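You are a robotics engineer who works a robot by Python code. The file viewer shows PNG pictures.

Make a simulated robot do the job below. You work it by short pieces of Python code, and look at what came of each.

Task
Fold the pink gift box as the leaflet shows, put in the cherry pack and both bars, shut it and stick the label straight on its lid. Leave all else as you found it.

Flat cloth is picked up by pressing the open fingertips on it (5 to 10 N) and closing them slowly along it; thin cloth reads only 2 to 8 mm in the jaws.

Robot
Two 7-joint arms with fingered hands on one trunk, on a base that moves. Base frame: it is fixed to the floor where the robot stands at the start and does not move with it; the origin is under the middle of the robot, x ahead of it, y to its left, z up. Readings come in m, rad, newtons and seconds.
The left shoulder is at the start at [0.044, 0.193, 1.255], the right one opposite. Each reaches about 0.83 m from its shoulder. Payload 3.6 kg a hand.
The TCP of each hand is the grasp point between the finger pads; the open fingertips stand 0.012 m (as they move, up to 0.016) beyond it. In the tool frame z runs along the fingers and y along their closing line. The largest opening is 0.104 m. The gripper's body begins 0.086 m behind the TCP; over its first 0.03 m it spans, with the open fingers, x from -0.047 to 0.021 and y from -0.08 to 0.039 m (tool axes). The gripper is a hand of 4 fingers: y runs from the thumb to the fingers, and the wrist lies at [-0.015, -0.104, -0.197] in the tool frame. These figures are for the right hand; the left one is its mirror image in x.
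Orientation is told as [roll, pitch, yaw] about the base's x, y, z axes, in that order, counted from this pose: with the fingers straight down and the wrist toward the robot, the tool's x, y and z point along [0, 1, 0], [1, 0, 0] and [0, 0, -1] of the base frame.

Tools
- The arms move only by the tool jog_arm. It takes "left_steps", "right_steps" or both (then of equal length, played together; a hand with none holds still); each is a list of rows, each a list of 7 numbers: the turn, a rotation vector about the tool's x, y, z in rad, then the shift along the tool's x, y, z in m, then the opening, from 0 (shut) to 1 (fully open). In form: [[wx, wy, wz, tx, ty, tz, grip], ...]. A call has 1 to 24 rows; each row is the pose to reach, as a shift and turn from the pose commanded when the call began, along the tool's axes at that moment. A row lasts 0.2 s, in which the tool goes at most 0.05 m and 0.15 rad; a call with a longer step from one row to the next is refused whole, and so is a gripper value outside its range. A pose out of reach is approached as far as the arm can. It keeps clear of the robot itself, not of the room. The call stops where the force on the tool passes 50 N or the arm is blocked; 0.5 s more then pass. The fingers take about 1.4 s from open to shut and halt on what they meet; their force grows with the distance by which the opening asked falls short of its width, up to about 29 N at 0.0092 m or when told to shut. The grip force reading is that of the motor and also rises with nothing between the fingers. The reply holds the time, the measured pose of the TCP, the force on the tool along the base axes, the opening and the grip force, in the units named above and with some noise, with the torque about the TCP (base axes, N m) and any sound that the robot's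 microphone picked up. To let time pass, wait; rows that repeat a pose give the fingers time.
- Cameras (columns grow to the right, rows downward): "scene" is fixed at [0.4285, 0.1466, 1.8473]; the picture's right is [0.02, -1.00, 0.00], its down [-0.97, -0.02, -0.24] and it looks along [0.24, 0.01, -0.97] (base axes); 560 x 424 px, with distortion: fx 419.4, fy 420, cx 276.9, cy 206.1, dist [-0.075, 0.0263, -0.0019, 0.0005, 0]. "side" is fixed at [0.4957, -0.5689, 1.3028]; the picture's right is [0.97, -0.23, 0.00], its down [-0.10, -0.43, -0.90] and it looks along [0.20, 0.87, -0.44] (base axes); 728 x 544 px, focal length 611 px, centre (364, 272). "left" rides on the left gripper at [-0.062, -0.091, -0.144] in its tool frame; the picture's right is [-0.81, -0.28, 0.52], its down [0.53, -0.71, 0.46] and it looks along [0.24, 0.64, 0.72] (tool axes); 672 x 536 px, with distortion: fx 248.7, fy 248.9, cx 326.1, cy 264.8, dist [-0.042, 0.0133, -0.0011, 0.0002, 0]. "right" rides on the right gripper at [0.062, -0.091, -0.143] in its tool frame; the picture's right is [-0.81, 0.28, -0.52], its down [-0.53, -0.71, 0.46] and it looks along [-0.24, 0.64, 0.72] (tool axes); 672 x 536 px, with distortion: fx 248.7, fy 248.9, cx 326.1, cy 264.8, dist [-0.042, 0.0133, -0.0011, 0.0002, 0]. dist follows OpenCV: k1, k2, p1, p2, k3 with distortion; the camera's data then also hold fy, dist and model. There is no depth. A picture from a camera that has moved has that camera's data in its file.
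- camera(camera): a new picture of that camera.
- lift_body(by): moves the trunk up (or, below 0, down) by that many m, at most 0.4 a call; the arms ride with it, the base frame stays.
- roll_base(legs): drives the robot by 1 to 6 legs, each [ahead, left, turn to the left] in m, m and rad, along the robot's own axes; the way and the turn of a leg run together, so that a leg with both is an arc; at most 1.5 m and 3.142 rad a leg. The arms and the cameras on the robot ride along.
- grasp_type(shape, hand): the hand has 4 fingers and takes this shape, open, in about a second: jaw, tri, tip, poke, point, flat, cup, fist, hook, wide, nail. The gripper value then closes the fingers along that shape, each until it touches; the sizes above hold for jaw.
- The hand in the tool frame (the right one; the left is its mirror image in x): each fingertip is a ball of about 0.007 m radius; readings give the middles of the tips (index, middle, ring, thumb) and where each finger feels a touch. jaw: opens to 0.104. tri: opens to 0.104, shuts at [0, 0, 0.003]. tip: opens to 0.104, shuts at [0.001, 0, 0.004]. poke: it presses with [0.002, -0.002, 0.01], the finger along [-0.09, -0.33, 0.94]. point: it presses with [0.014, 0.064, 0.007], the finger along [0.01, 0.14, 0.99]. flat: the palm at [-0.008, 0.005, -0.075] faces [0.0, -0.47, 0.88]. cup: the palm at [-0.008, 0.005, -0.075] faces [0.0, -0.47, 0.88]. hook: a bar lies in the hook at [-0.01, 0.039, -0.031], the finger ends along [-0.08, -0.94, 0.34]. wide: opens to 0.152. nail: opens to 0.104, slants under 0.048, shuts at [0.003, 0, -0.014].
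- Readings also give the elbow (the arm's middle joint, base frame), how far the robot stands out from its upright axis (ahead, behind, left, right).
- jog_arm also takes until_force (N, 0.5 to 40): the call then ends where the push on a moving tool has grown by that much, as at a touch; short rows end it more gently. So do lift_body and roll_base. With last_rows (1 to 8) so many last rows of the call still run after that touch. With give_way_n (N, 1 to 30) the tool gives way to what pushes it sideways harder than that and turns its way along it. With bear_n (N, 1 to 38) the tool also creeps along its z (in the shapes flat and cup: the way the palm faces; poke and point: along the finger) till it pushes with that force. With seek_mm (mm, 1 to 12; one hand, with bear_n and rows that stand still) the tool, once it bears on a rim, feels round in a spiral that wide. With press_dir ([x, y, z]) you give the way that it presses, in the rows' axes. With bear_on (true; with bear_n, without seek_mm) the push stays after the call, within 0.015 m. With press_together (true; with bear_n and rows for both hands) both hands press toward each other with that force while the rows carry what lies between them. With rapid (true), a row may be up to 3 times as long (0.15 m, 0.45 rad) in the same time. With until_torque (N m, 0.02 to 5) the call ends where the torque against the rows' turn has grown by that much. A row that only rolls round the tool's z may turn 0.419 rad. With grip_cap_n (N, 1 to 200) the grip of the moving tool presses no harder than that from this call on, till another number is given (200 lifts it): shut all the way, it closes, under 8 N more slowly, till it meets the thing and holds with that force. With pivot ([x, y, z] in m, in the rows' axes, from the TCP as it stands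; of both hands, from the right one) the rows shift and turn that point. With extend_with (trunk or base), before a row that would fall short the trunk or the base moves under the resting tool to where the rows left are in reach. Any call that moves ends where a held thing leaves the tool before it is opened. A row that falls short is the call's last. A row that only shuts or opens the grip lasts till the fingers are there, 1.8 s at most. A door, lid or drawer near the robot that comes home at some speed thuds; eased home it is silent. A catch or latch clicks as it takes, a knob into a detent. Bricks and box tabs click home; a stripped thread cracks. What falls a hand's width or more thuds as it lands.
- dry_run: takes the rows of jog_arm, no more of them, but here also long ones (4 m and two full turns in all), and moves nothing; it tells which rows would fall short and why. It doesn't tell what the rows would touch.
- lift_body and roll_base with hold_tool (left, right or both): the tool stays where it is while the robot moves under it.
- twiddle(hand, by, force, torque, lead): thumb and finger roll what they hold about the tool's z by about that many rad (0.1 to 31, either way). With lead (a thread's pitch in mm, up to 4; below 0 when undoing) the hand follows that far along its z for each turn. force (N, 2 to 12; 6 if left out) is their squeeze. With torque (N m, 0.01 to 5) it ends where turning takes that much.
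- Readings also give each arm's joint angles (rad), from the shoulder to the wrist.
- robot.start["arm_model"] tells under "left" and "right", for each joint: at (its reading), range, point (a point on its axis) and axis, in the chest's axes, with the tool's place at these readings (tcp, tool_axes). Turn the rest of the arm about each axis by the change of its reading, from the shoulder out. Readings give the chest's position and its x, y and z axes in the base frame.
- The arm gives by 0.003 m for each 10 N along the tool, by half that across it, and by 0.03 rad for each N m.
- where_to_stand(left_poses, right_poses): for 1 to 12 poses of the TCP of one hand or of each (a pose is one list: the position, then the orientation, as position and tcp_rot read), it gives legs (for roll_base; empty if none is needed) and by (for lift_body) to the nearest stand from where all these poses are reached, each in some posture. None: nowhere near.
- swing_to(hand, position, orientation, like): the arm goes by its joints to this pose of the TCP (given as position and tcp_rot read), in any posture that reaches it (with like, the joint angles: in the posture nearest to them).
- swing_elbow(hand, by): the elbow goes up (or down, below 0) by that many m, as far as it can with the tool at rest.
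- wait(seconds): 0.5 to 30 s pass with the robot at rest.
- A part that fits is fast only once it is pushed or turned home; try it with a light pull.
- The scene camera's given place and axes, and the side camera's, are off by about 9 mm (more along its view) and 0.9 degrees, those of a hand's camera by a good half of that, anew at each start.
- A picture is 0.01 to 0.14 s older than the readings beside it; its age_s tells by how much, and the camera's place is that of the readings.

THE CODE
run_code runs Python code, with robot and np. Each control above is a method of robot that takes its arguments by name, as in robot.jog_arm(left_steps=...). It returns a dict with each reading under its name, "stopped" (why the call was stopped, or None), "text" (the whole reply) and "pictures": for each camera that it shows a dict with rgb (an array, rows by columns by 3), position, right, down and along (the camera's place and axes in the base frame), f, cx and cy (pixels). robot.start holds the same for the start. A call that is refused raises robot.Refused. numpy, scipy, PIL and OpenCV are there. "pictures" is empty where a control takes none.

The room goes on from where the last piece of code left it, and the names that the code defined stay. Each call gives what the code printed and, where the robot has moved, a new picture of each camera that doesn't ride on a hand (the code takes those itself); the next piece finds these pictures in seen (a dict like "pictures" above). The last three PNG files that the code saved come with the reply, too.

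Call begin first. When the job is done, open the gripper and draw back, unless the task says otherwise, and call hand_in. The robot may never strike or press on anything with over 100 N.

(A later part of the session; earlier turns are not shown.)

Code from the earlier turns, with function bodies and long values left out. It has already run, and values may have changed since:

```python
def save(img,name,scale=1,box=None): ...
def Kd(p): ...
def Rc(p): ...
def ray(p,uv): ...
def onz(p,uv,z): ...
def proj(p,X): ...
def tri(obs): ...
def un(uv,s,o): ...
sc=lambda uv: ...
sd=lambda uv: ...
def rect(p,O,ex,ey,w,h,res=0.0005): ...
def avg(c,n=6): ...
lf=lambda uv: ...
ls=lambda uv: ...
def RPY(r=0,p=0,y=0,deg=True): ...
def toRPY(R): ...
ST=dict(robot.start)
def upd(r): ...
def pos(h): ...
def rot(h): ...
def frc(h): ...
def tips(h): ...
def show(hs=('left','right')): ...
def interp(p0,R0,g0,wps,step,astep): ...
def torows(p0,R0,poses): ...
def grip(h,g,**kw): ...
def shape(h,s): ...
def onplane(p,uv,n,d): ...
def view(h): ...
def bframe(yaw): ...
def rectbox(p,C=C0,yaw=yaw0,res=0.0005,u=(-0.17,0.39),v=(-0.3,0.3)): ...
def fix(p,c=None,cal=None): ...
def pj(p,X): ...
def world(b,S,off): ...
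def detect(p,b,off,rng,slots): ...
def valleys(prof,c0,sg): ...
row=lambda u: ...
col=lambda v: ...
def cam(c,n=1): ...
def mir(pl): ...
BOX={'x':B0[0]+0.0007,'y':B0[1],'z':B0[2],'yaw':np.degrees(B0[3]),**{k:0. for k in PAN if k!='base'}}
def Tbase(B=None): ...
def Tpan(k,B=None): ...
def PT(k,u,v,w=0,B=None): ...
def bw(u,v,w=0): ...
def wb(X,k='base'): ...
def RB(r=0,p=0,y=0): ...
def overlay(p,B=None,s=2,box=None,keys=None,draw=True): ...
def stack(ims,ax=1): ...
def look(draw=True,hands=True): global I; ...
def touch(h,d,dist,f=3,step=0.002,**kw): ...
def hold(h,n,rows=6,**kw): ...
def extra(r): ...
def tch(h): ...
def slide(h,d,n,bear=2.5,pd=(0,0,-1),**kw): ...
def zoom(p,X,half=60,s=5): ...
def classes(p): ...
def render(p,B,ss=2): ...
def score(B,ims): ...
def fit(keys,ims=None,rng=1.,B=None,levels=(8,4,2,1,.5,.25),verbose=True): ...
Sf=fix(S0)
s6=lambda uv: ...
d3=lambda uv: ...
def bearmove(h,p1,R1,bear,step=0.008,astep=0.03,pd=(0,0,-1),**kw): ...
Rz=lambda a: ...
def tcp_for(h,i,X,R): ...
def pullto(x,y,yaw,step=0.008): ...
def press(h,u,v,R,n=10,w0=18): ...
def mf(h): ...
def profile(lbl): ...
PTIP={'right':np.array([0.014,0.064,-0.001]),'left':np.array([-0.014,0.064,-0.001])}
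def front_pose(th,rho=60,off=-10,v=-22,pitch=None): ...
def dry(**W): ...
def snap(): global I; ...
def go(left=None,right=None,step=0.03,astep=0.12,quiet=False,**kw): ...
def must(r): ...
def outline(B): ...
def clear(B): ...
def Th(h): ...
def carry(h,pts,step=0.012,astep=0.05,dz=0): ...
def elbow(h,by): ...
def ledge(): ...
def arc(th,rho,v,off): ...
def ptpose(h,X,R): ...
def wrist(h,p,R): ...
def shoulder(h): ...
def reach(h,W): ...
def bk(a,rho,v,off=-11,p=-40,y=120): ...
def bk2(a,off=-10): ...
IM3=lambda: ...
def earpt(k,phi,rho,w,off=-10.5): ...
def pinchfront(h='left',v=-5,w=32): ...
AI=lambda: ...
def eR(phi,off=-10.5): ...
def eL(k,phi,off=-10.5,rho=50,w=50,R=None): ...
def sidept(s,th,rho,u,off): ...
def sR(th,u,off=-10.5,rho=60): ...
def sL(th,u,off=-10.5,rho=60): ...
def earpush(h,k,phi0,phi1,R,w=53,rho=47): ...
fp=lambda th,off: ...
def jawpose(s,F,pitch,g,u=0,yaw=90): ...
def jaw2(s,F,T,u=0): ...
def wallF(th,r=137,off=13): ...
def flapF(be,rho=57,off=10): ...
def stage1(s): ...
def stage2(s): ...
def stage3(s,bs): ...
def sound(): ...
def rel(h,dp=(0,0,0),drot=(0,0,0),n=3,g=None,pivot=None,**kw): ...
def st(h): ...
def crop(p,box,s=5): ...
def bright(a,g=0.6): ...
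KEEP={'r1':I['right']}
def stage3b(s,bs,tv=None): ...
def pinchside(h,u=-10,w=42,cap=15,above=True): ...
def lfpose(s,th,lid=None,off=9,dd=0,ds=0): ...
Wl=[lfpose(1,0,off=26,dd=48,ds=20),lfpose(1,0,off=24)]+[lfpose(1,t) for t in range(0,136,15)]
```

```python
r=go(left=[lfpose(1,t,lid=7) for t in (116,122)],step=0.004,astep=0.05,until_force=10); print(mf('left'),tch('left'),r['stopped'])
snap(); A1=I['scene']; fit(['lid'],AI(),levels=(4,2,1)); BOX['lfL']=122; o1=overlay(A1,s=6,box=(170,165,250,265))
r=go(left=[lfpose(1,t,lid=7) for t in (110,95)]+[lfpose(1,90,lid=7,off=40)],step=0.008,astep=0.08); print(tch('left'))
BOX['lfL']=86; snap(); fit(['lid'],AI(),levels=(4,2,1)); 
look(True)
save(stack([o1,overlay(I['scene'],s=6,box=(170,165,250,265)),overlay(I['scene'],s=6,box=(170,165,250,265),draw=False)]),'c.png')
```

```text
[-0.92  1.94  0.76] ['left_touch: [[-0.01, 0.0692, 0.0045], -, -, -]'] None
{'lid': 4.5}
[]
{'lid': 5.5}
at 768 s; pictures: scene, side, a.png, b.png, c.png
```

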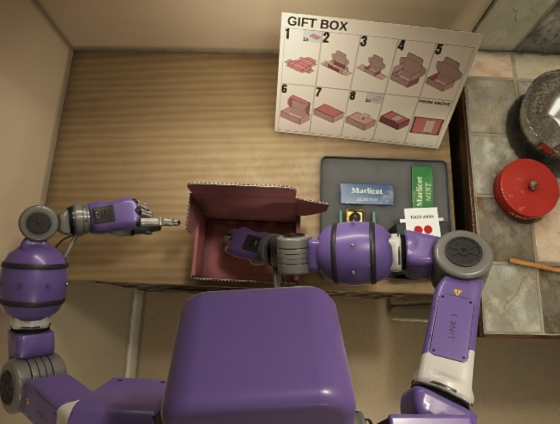

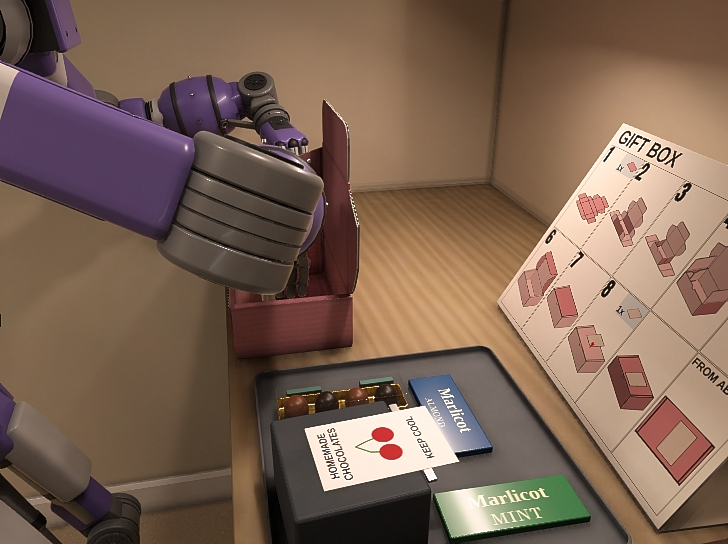

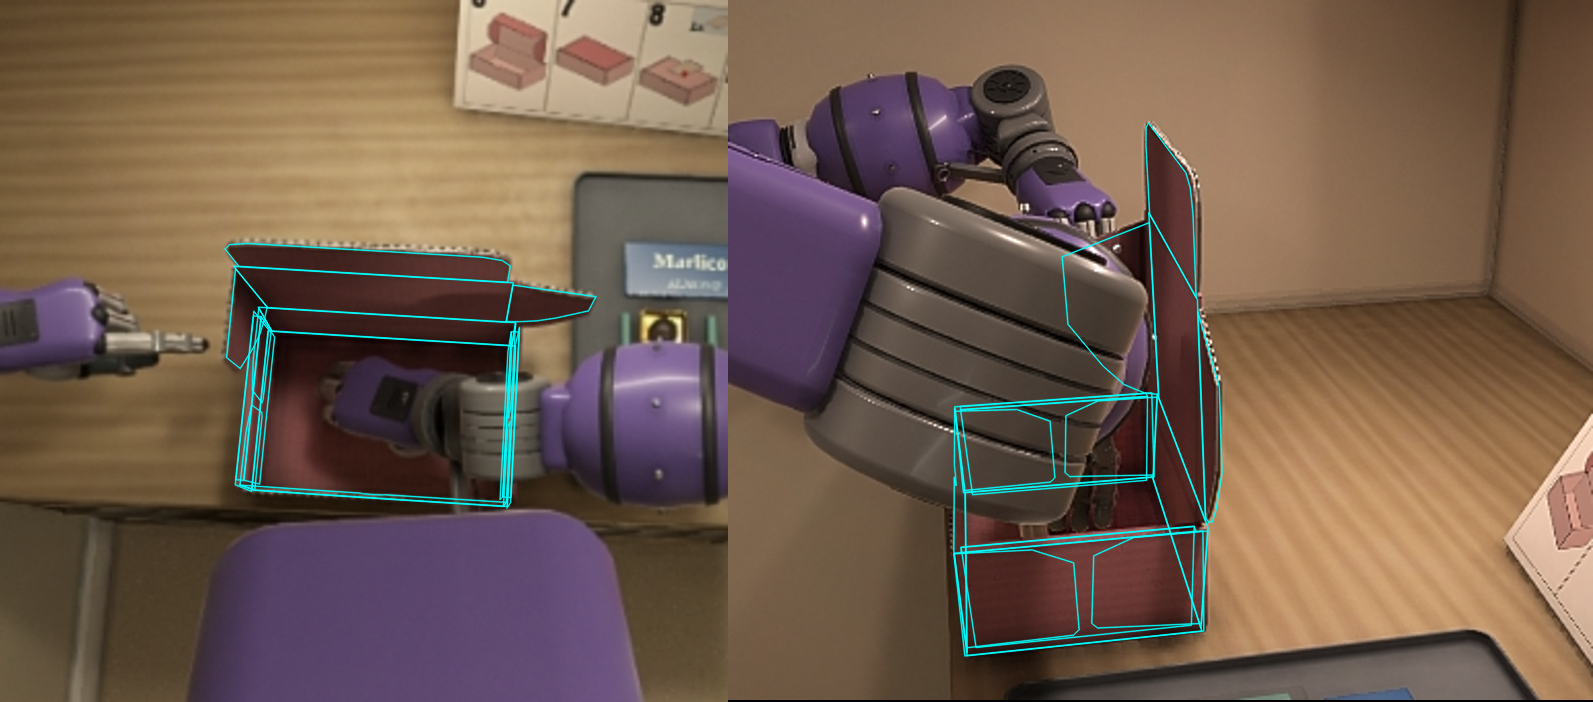

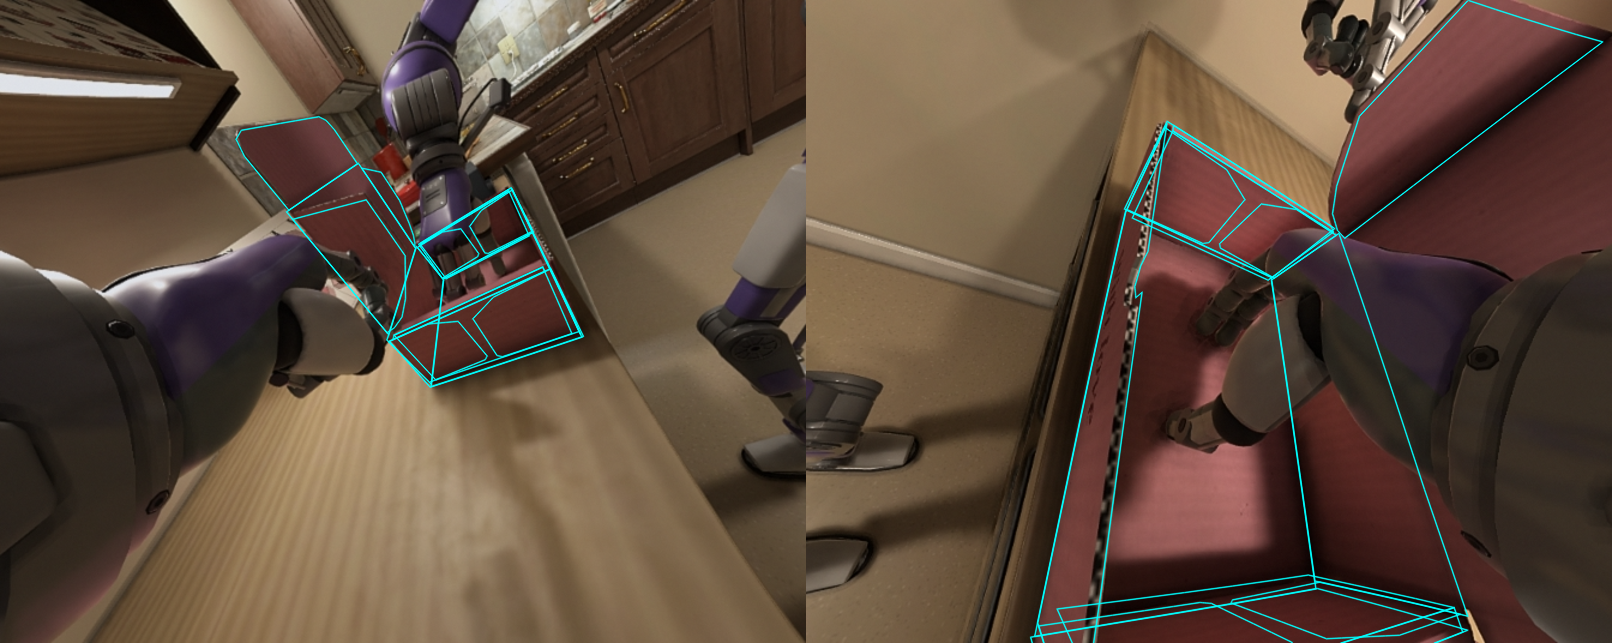

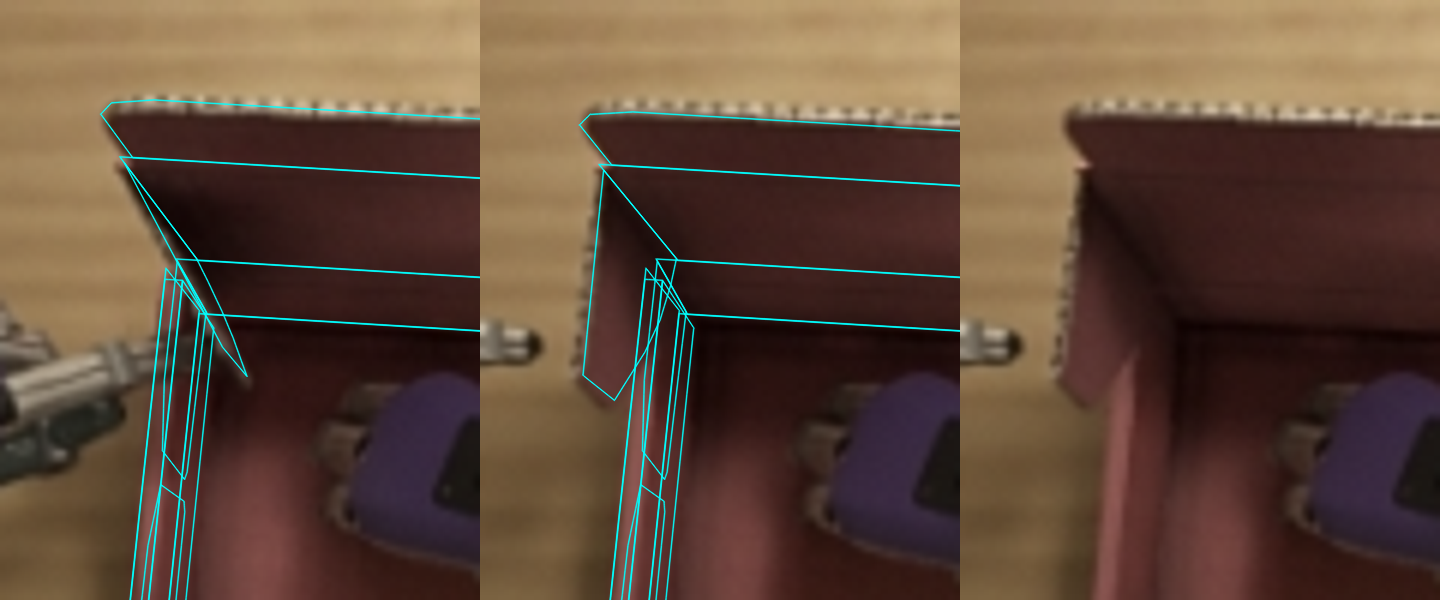

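```python
BOX['lfL']=85
pR=pos('right')
must(go(right=[(pR+[0,0,0.02],None),(bw(-20,-10,105),None),(bw(-35,-190,135),RB(0,-20,70))],step=0.02))
shape('right','point'); ft=np.array(ST['right_fingertips']); print(ft.round(4)); PTIP['right']=np.array([0.0145,0.0645,-0.0015])
must(go(left=[(bw(-50,190,135),RB(0,-15,-65))],step=0.02))
shape('left','jaw')
must(go(left=[(bw(-25,120,125),RB(0,-5,-70),0.55),(bw(-16,5,105),RB(0,0,-72),0.55)],step=0.02))
press('left',-14,5,RB(0,0,-72),n=22,w0=18)
Wr=[lfpose(-1,0,off=-40,dd=62,ds=30),lfpose(-1,0,off=26,dd=48,ds=20),lfpose(-1,0,off=24)]
dry(right=Wr+[lfpose(-1,t) for t in range(0,136,15)])
must(go(right=Wr[:2],step=0.02))
look(True)
```

```text
> ['stopped in row 3 (right hand): the held thing left the tool; the commanded pose is now the measured one']
Traceback (most recent call last):
  File "code95", line 3, in <module>
    must(go(right=[(pR+[0,0,0.02],None),(bw(-20,-10,105),None),(bw(-35,-190,135),RB(0,-20,70))],step=0.02))
    ~~~~^^^^^^^^^^^^^^^^^^^^^^^^^^^^^^^^^^^^^^^^^^^^^^^^^^^^^^^^^^^^^^^^^^^^^^^^^^^^^^^^^^^^^^^^^^^^^^^^^^^
  File "code35", line 20, in must
    if r['stopped'] or r.get('short'): raise RuntimeError('move did not finish: '+str(r['stopped']))
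                                       ^^^^^^^^^^^^^^^^^^^^^^^^^^^^^^^^^^^^^^^^^^^^^^^^^^^^^^^^^^^^^
RuntimeError: move did not finish: stopped in row 3 (right hand): the held thing left the tool; the commanded pose is now the measured one
at 769 s; pictures: scene, side
```

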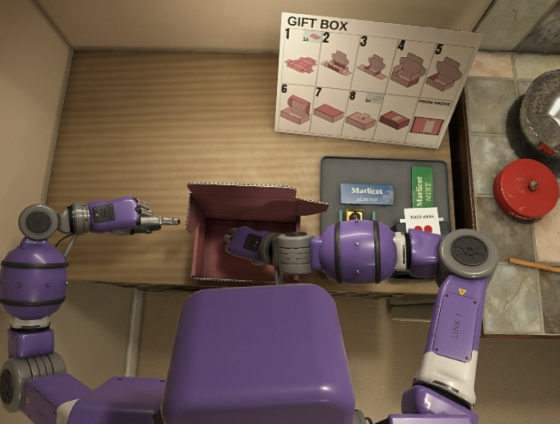

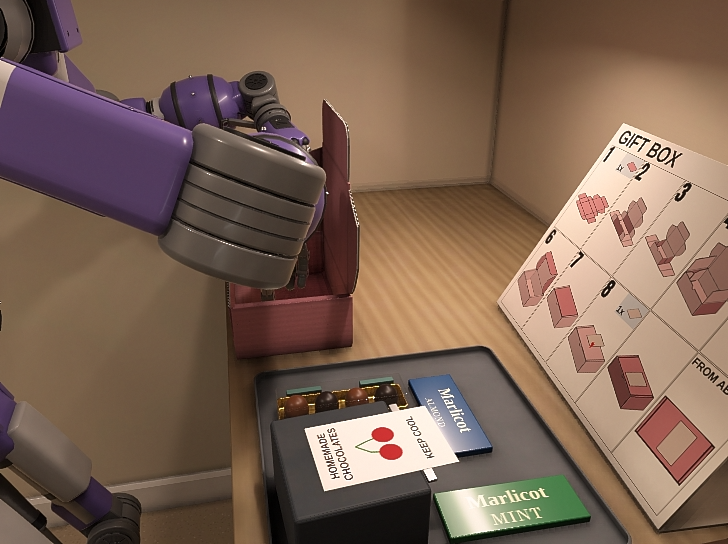

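```python
must(go(right=[(bw(-20,-10,105),None),(bw(-35,-190,135),RB(0,-20,70))],step=0.02))
shape('right','point'); ft=np.array(ST['right_fingertips']); print(ft.round(4)); PTIP['right']=np.array([0.0145,0.0645,-0.0015])
must(go(left=[(bw(-50,190,135),RB(0,-15,-65))],step=0.02))
shape('left','jaw')
must(go(left=[(bw(-25,120,125),RB(0,-5,-70),0.55),(bw(-16,5,105),RB(0,0,-72),0.55)],step=0.02))
press('left',-14,5,RB(0,0,-72),n=22,w0=18)
Wr=[lfpose(-1,0,off=-40,dd=62,ds=30),lfpose(-1,0,off=26,dd=48,ds=20),lfpose(-1,0,off=24)]
dry(right=Wr+[lfpose(-1,t) for t in range(0,136,15)])
must(go(right=Wr[:2],step=0.02))
look(True)
```

```text
[[ 0.0139  0.0675 -0.0024]
 [-0.0102 -0.0078 -0.0525]
 [-0.0245 -0.0091 -0.0593]
 [ 0.0178  0.033  -0.0266]]
  > []
left holds [-15.1   4.4  10.9] [-2.1  1.9 22.7] ['left_touch: [[-0.0101, 0.0376, 0.0117], [0.0083, 0.0342, 0.0123], -, [-0.0038, -0.0412, 0.0127]]']
every row is in reach
right fingertips at the last pose, as now bent (base frame): [[0.599, 0.144, 0.995], [0.555, 0.064, 1.018], [0.562, 0.05, 1.021], [0.568, 0.118, 1.006]]
at 787 s; pictures: scene, side, a.png, b.png
```

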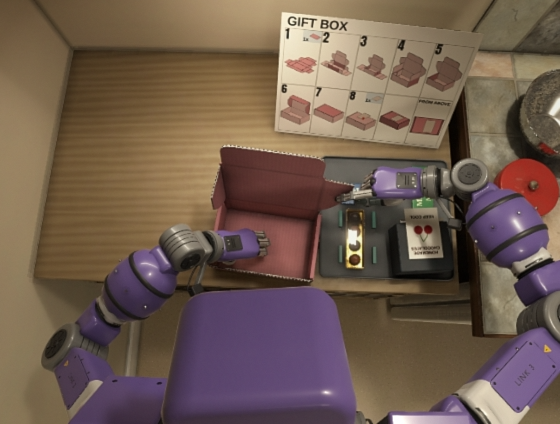

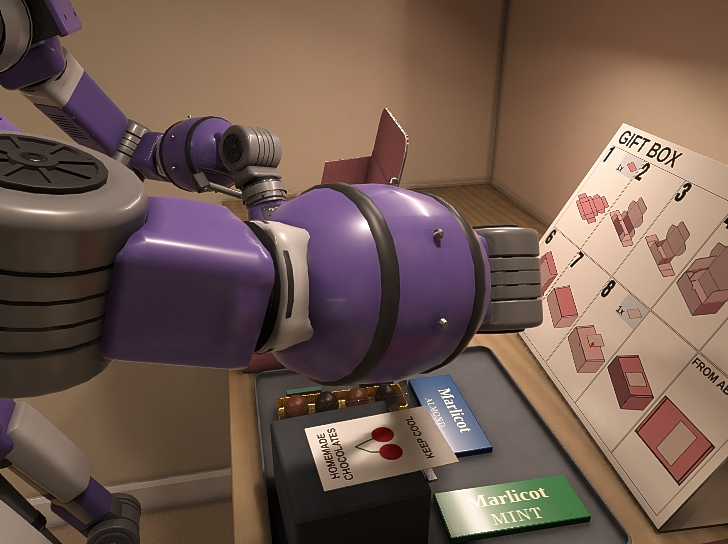

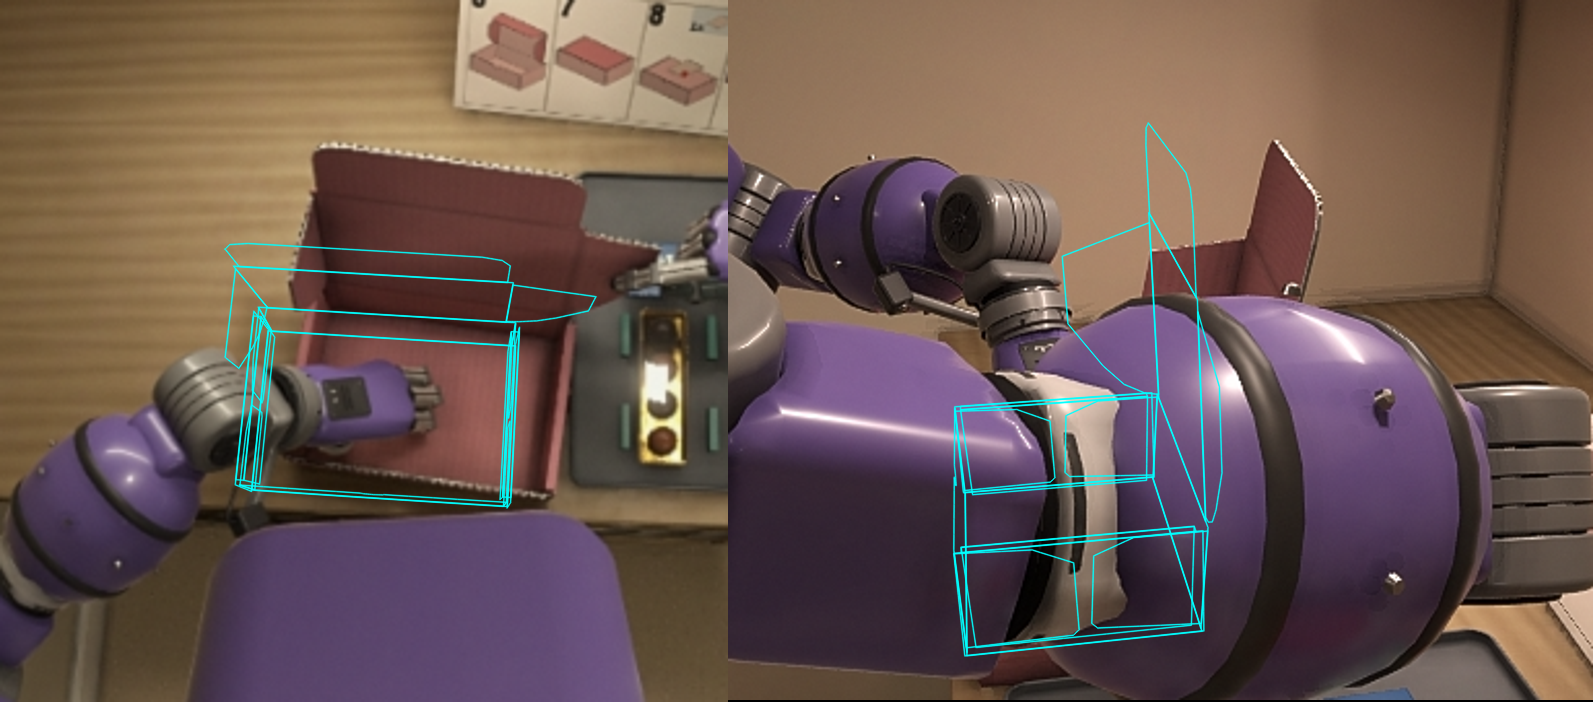

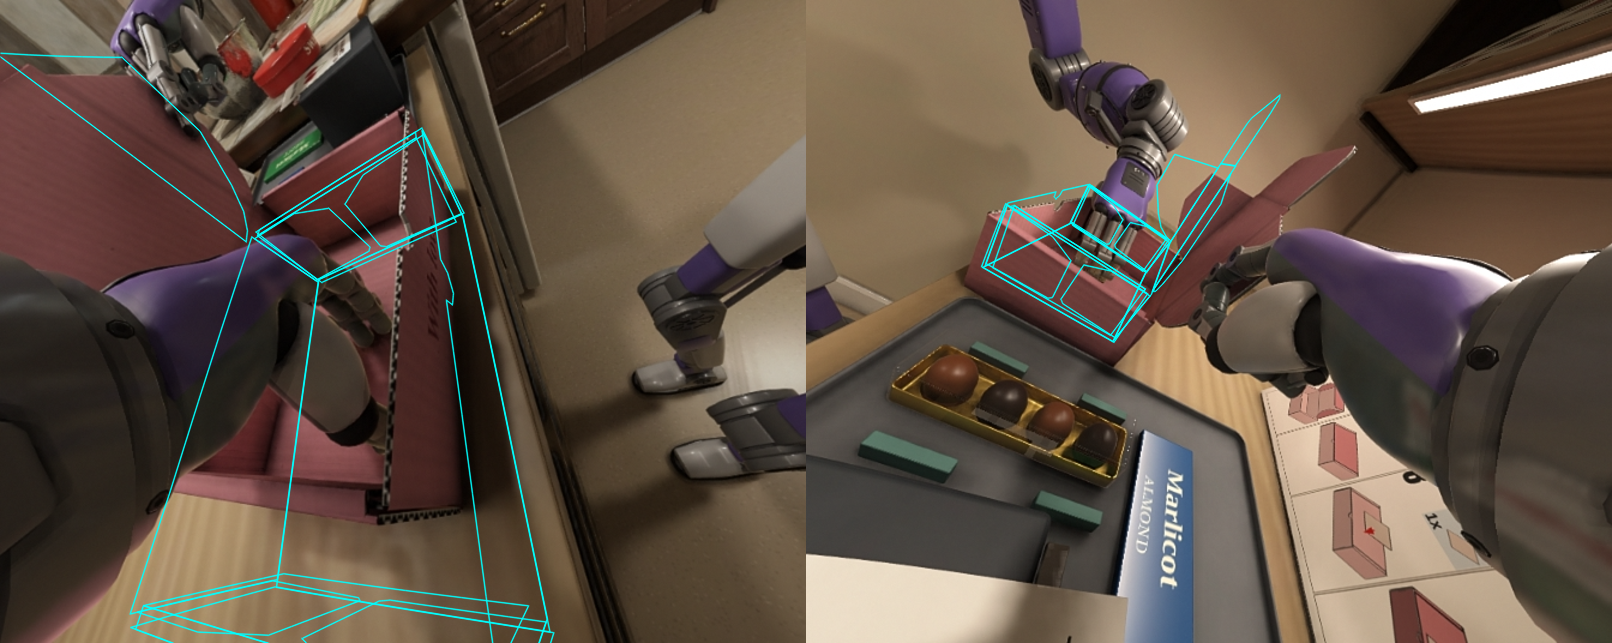

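```python
KEEP['r3']=I['right']
BOX.update(x=0.578,y=0.178,yaw=-7,lid=-12)
fit(['x','y','yaw','lid'],[I['scene']],levels=(8,4,2,1,.5))
look(True)
d=np.abs(I['scene']['rgb'].astype(int)-Sf['rgb'].astype(int)).sum(2)
save(stack([crop(Sf,(300,140,470,300),4.5),crop(I['scene'],(300,140,470,300),4.5)]),'c.png')
print(wb(tips('left')).round(0),wb(tips('right')).round(0))
```

```text
{'x': 0.584, 'y': 0.178, 'yaw': -6.7, 'lid': -6.0}
[[-35.  10.   7.]
 [-20.  18.   8.]
 [ -4.  23.  11.]
 [-57.  80.   8.]] [[  89. -144.  136.]
 [ 119. -229.  159.]
 [ 134. -233.  162.]
 [  88. -183.  147.]]
at 787 s; pictures: a.png, b.png, c.png
```

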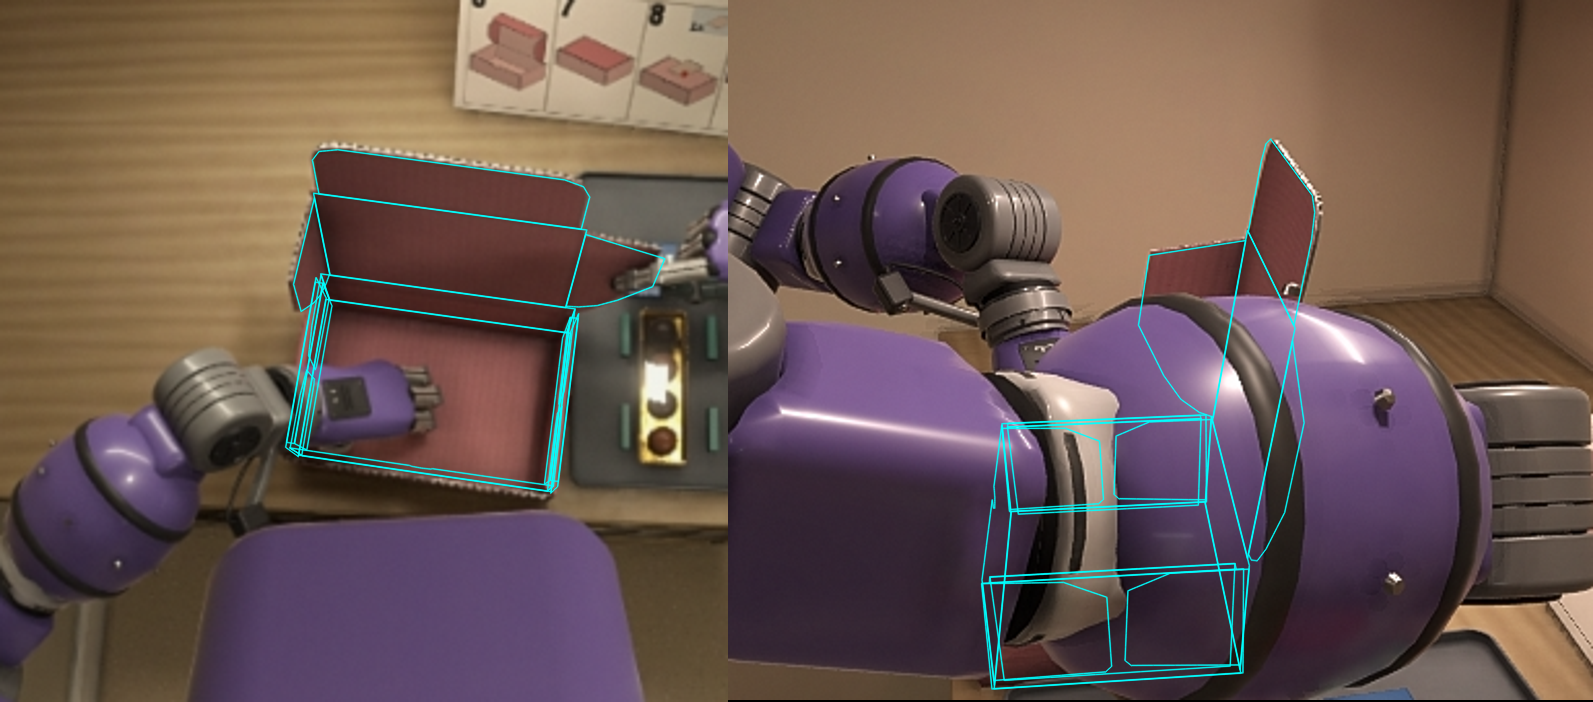

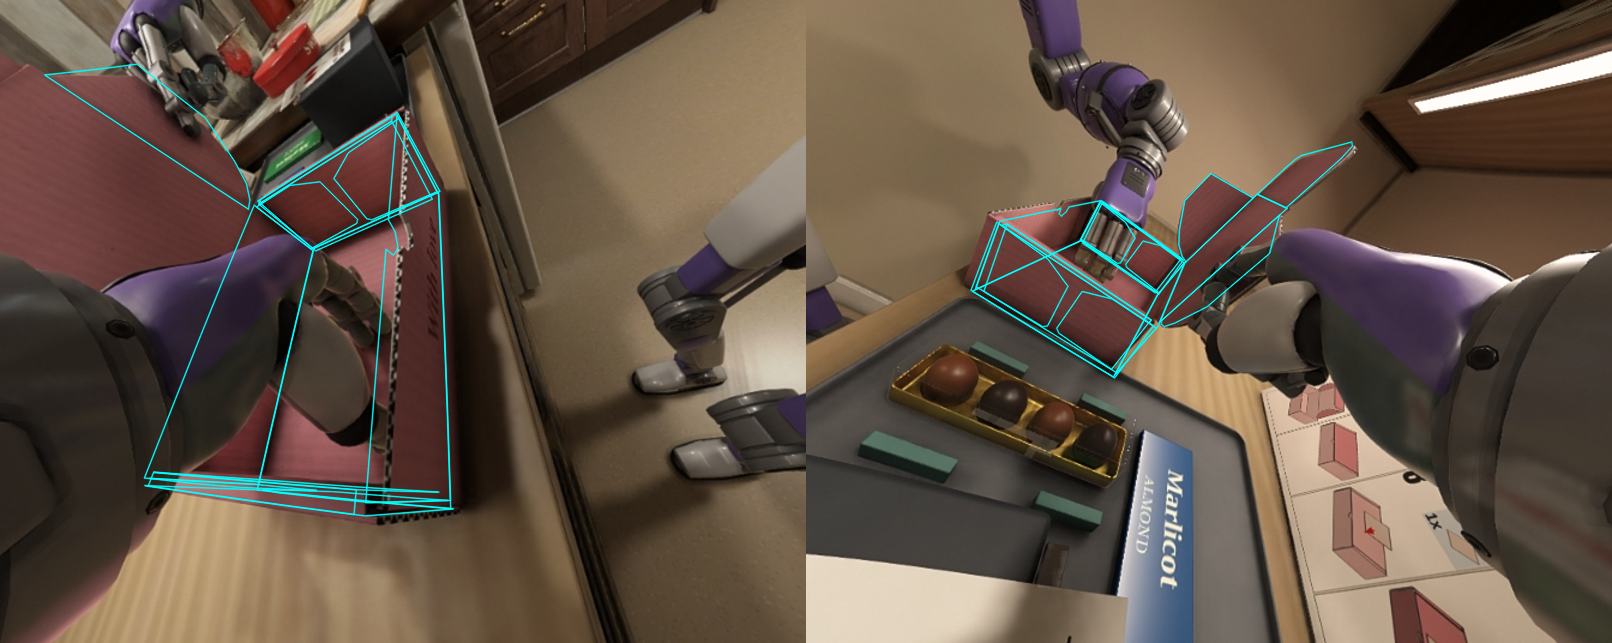

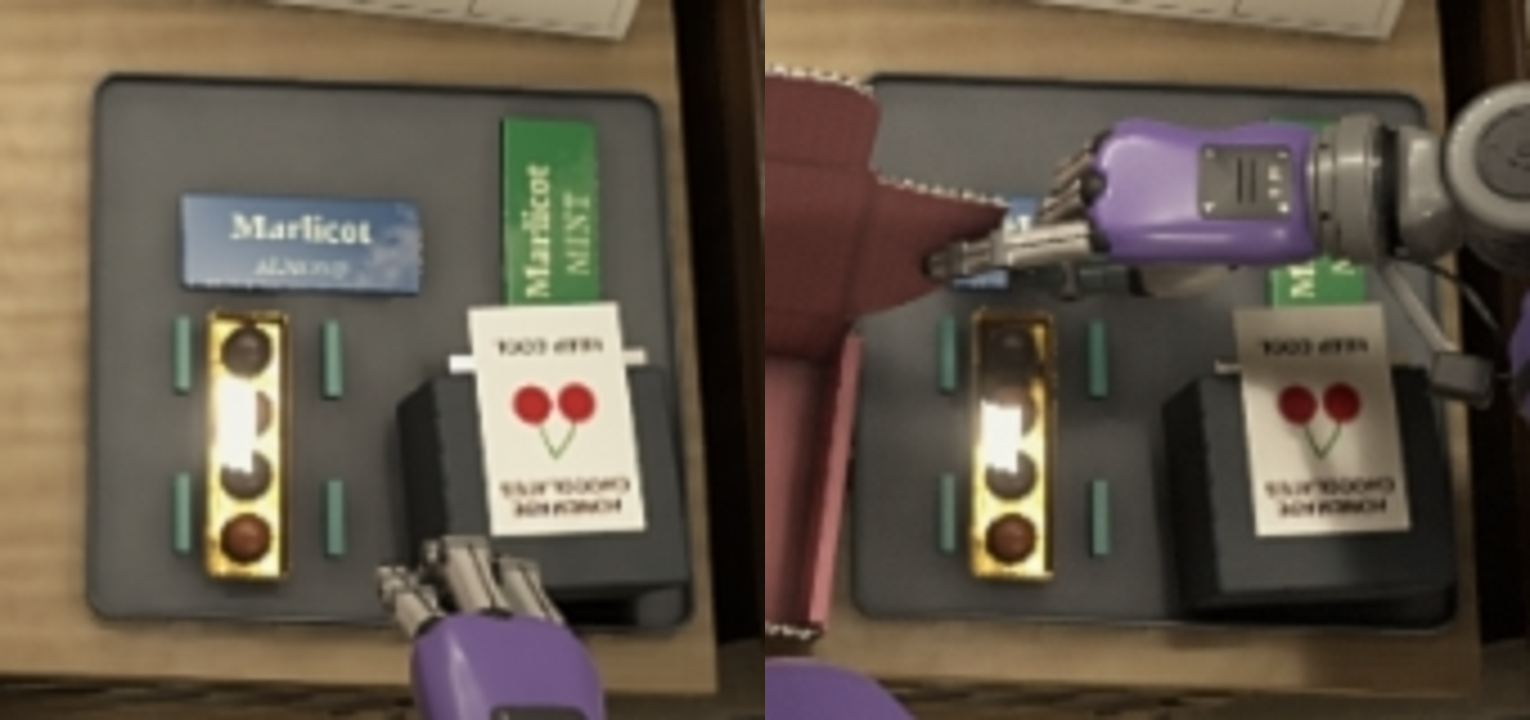

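```python
must(go(right=[(pos('right')+[-0.035,-0.01,0],None),(pos('right')+[-0.10,-0.07,0.05],RPY(0,-20,60)),(np.array([0.50,-0.16,1.16]),RPY(0,-20,40))],step=0.02))
snap(); BOX.update(x=0.577,y=0.18,lid=-6); fit(['x','y','yaw','lid','tuck'],AI(),levels=(4,2,1,.5))
SCB=(130,90,410,360); SDB=(150,50,570,390)
look(True)
```

```text
{'x': 0.5765, 'y': 0.181, 'yaw': -7.4, 'lid': -6.0, 'tuck': 9.0}
at 791 s; pictures: scene, side, a.png, b.png
```

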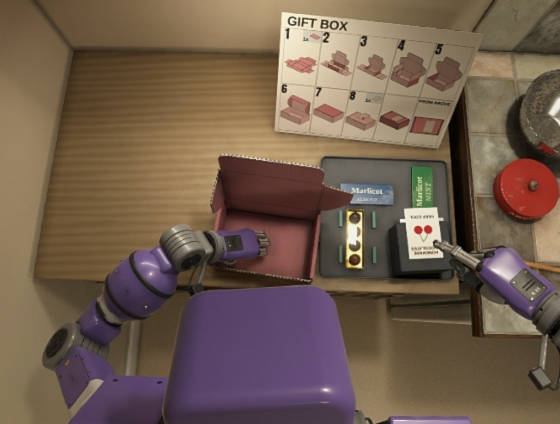

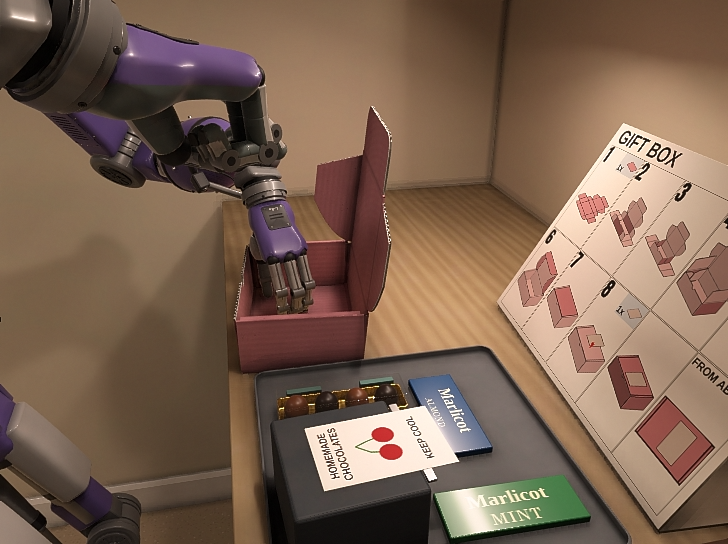

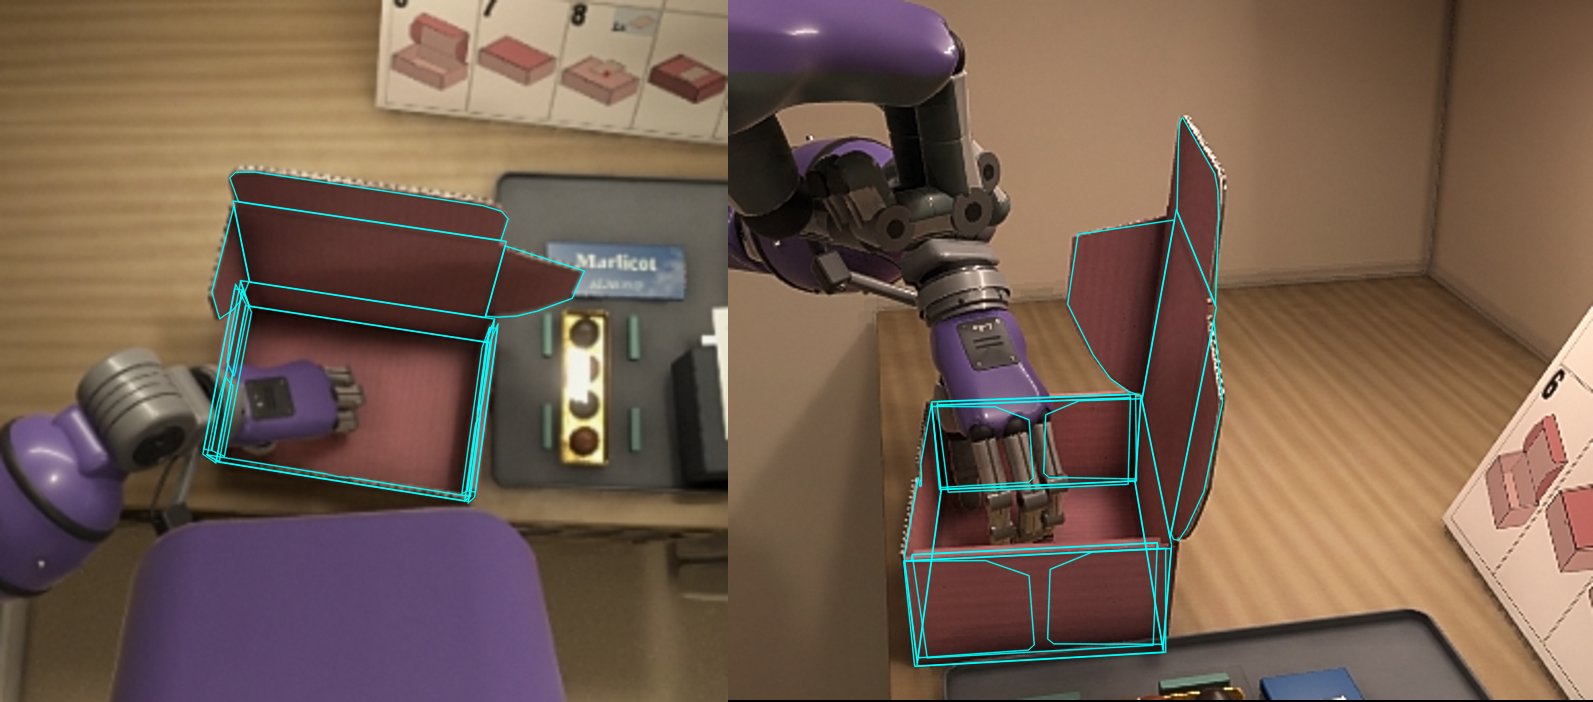

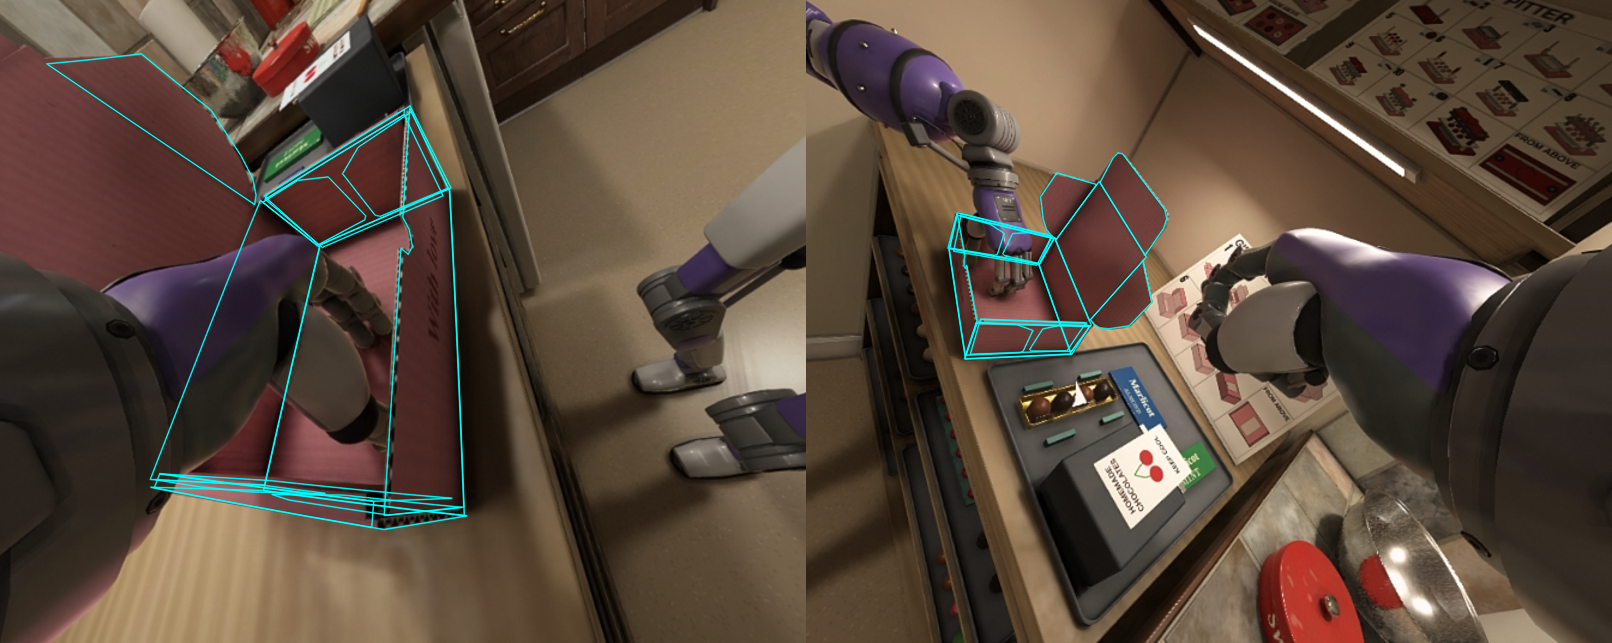

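```python
KEEP['r4']=I['right']
BOX.update(lid=-4,tuck=3)
Wr=[lfpose(-1,0,off=-50,dd=70,ds=45),lfpose(-1,0,off=26,dd=55,ds=20),lfpose(-1,0,off=24)]
dry(right=Wr+[lfpose(-1,t) for t in range(0,136,15)])
must(go(right=Wr[:2],step=0.02))
must(go(right=Wr[2:],step=0.01,until_force=4))
for a in [(0,10,20,30),(40,50,60),(70,80,90)]:
    r=must(go(right=[lfpose(-1,t,lid=np.interp(t,[0,60],[-4,5])) for t in a],step=0.005,astep=0.05,until_force=10)); print(mf('right'),tch('right'))
BOX['lfR']=88; snap(); BOX['lid']=6; fit(['lid'],AI(),levels=(4,2,1))
look(True)
```

```text
every row is in reach
right fingertips at the last pose, as now bent (base frame): [[0.617, 0.096, 0.999], [0.565, 0.021, 1.022], [0.572, 0.006, 1.025], [0.583, 0.073, 1.01]]
[ 2.11 -1.25 -0.46] ['right_touch: [[0.019, 0.0657, 0.0042], -, -, -]']
[ 2.07 -2.77 -0.4 ] ['right_touch: [[0.019, 0.0686, 0.0045], -, -, -]']
[ 0.51 -2.15 -0.49] ['right_touch: [[0.0186, 0.0688, 0.0053], -, -, -]']
{'lid': 11.0}
at 805 s; pictures: scene, side, a.png, b.png
```

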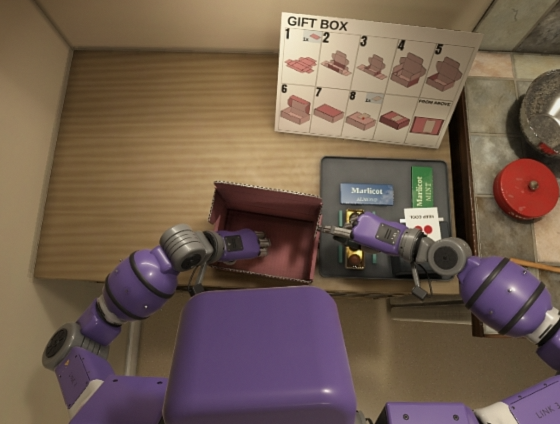

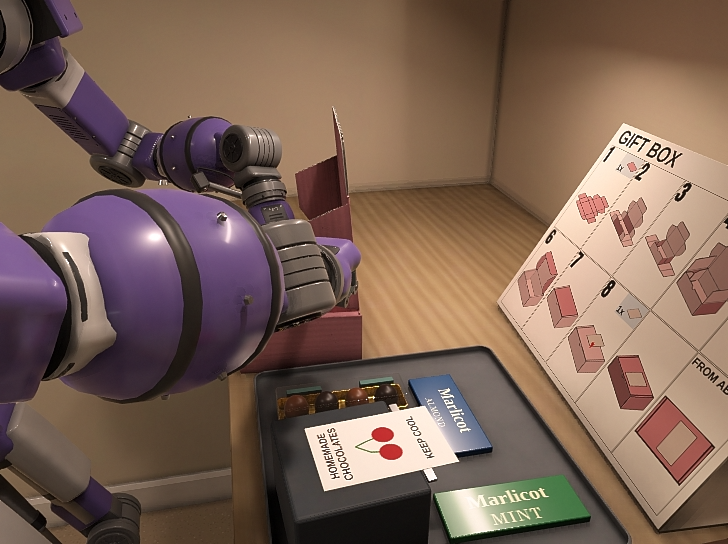

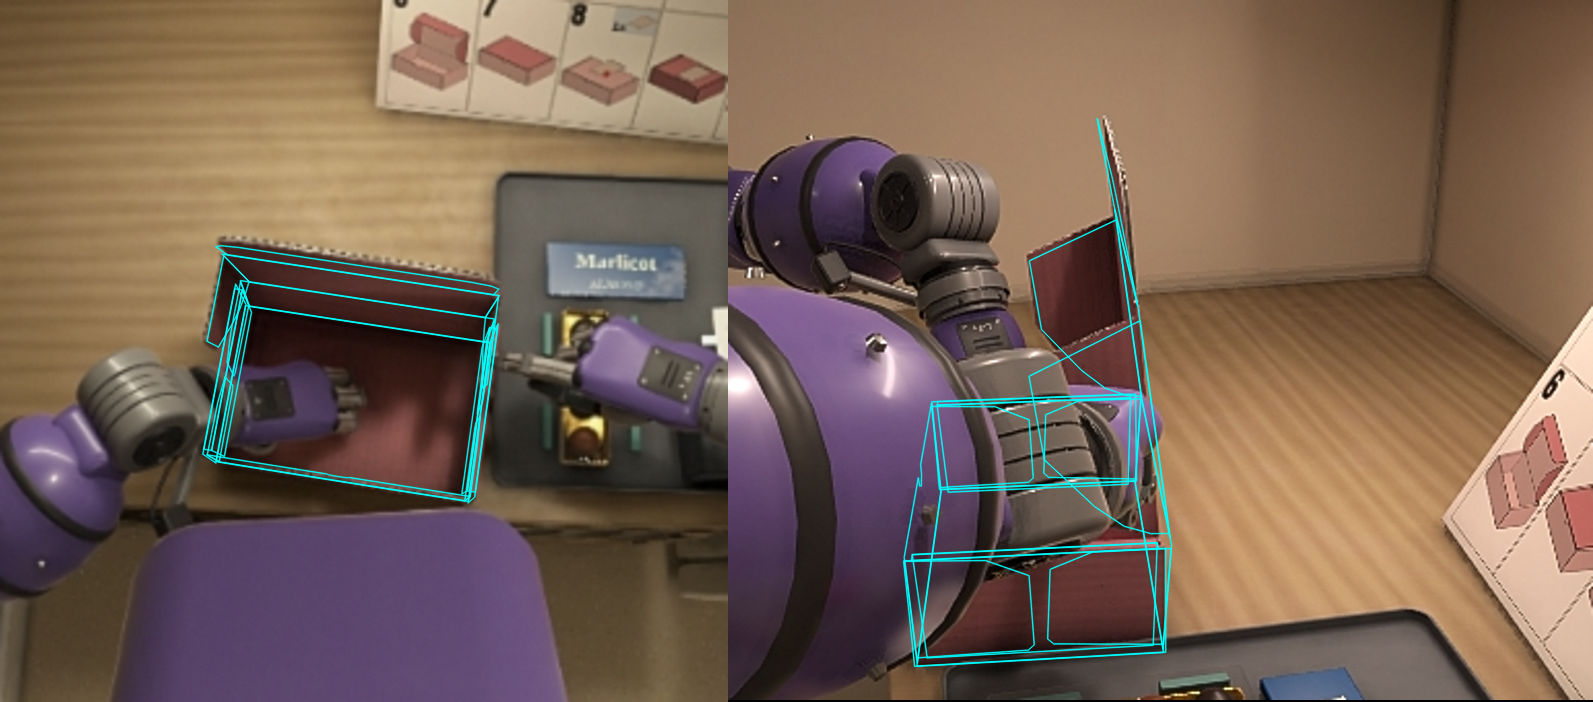

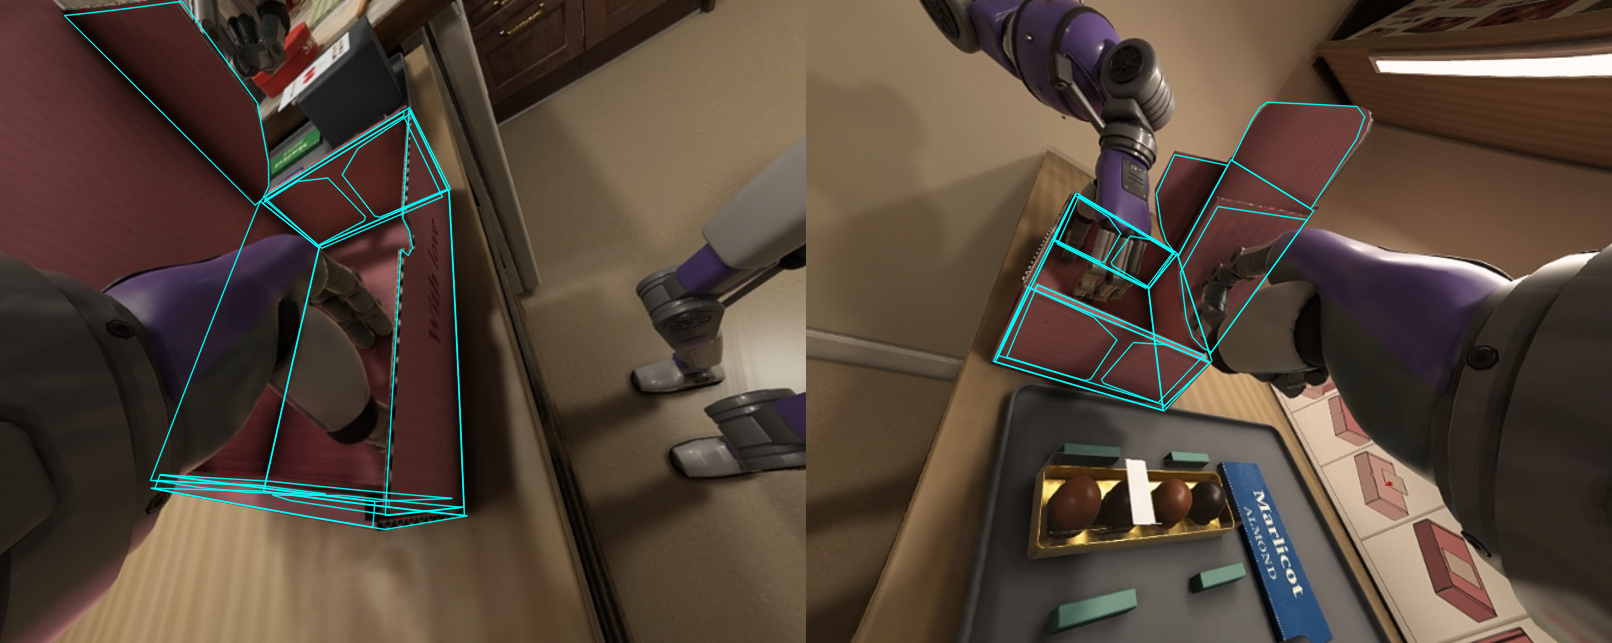

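```python
KEEP['r5']=I['right']
r=must(go(right=[lfpose(-1,t,lid=np.interp(t,[90,123],[7,4])) for t in (100,110,117,123)],step=0.004,astep=0.05,until_force=10)); print(mf('right'),tch('right'))
snap(); A1=I['scene']; fit(['lid'],AI(),levels=(2,1)); BOX['lfR']=123; bx=(275,165,355,265); o1=overlay(A1,s=6,box=bx)
r=go(right=[lfpose(-1,t,lid=4) for t in (110,95)]+[lfpose(-1,90,lid=4,off=45)],step=0.008,astep=0.08); print(tch('right'))
BOX['lfR']=86; snap(); fit(['lid'],AI(),levels=(2,1)); 
look(True)
save(stack([o1,overlay(I['scene'],s=6,box=bx),overlay(I['scene'],s=6,box=bx,draw=False)]),'c.png')
```

```text
[-1.21 -2.75 -0.88] ['right_touch: [[0.0104, 0.0692, 0.0047], -, -, -]']
{'lid': 5.0}
[]
{'lid': 5.0}
at 811 s; pictures: scene, side, a.png, b.png, c.png
```

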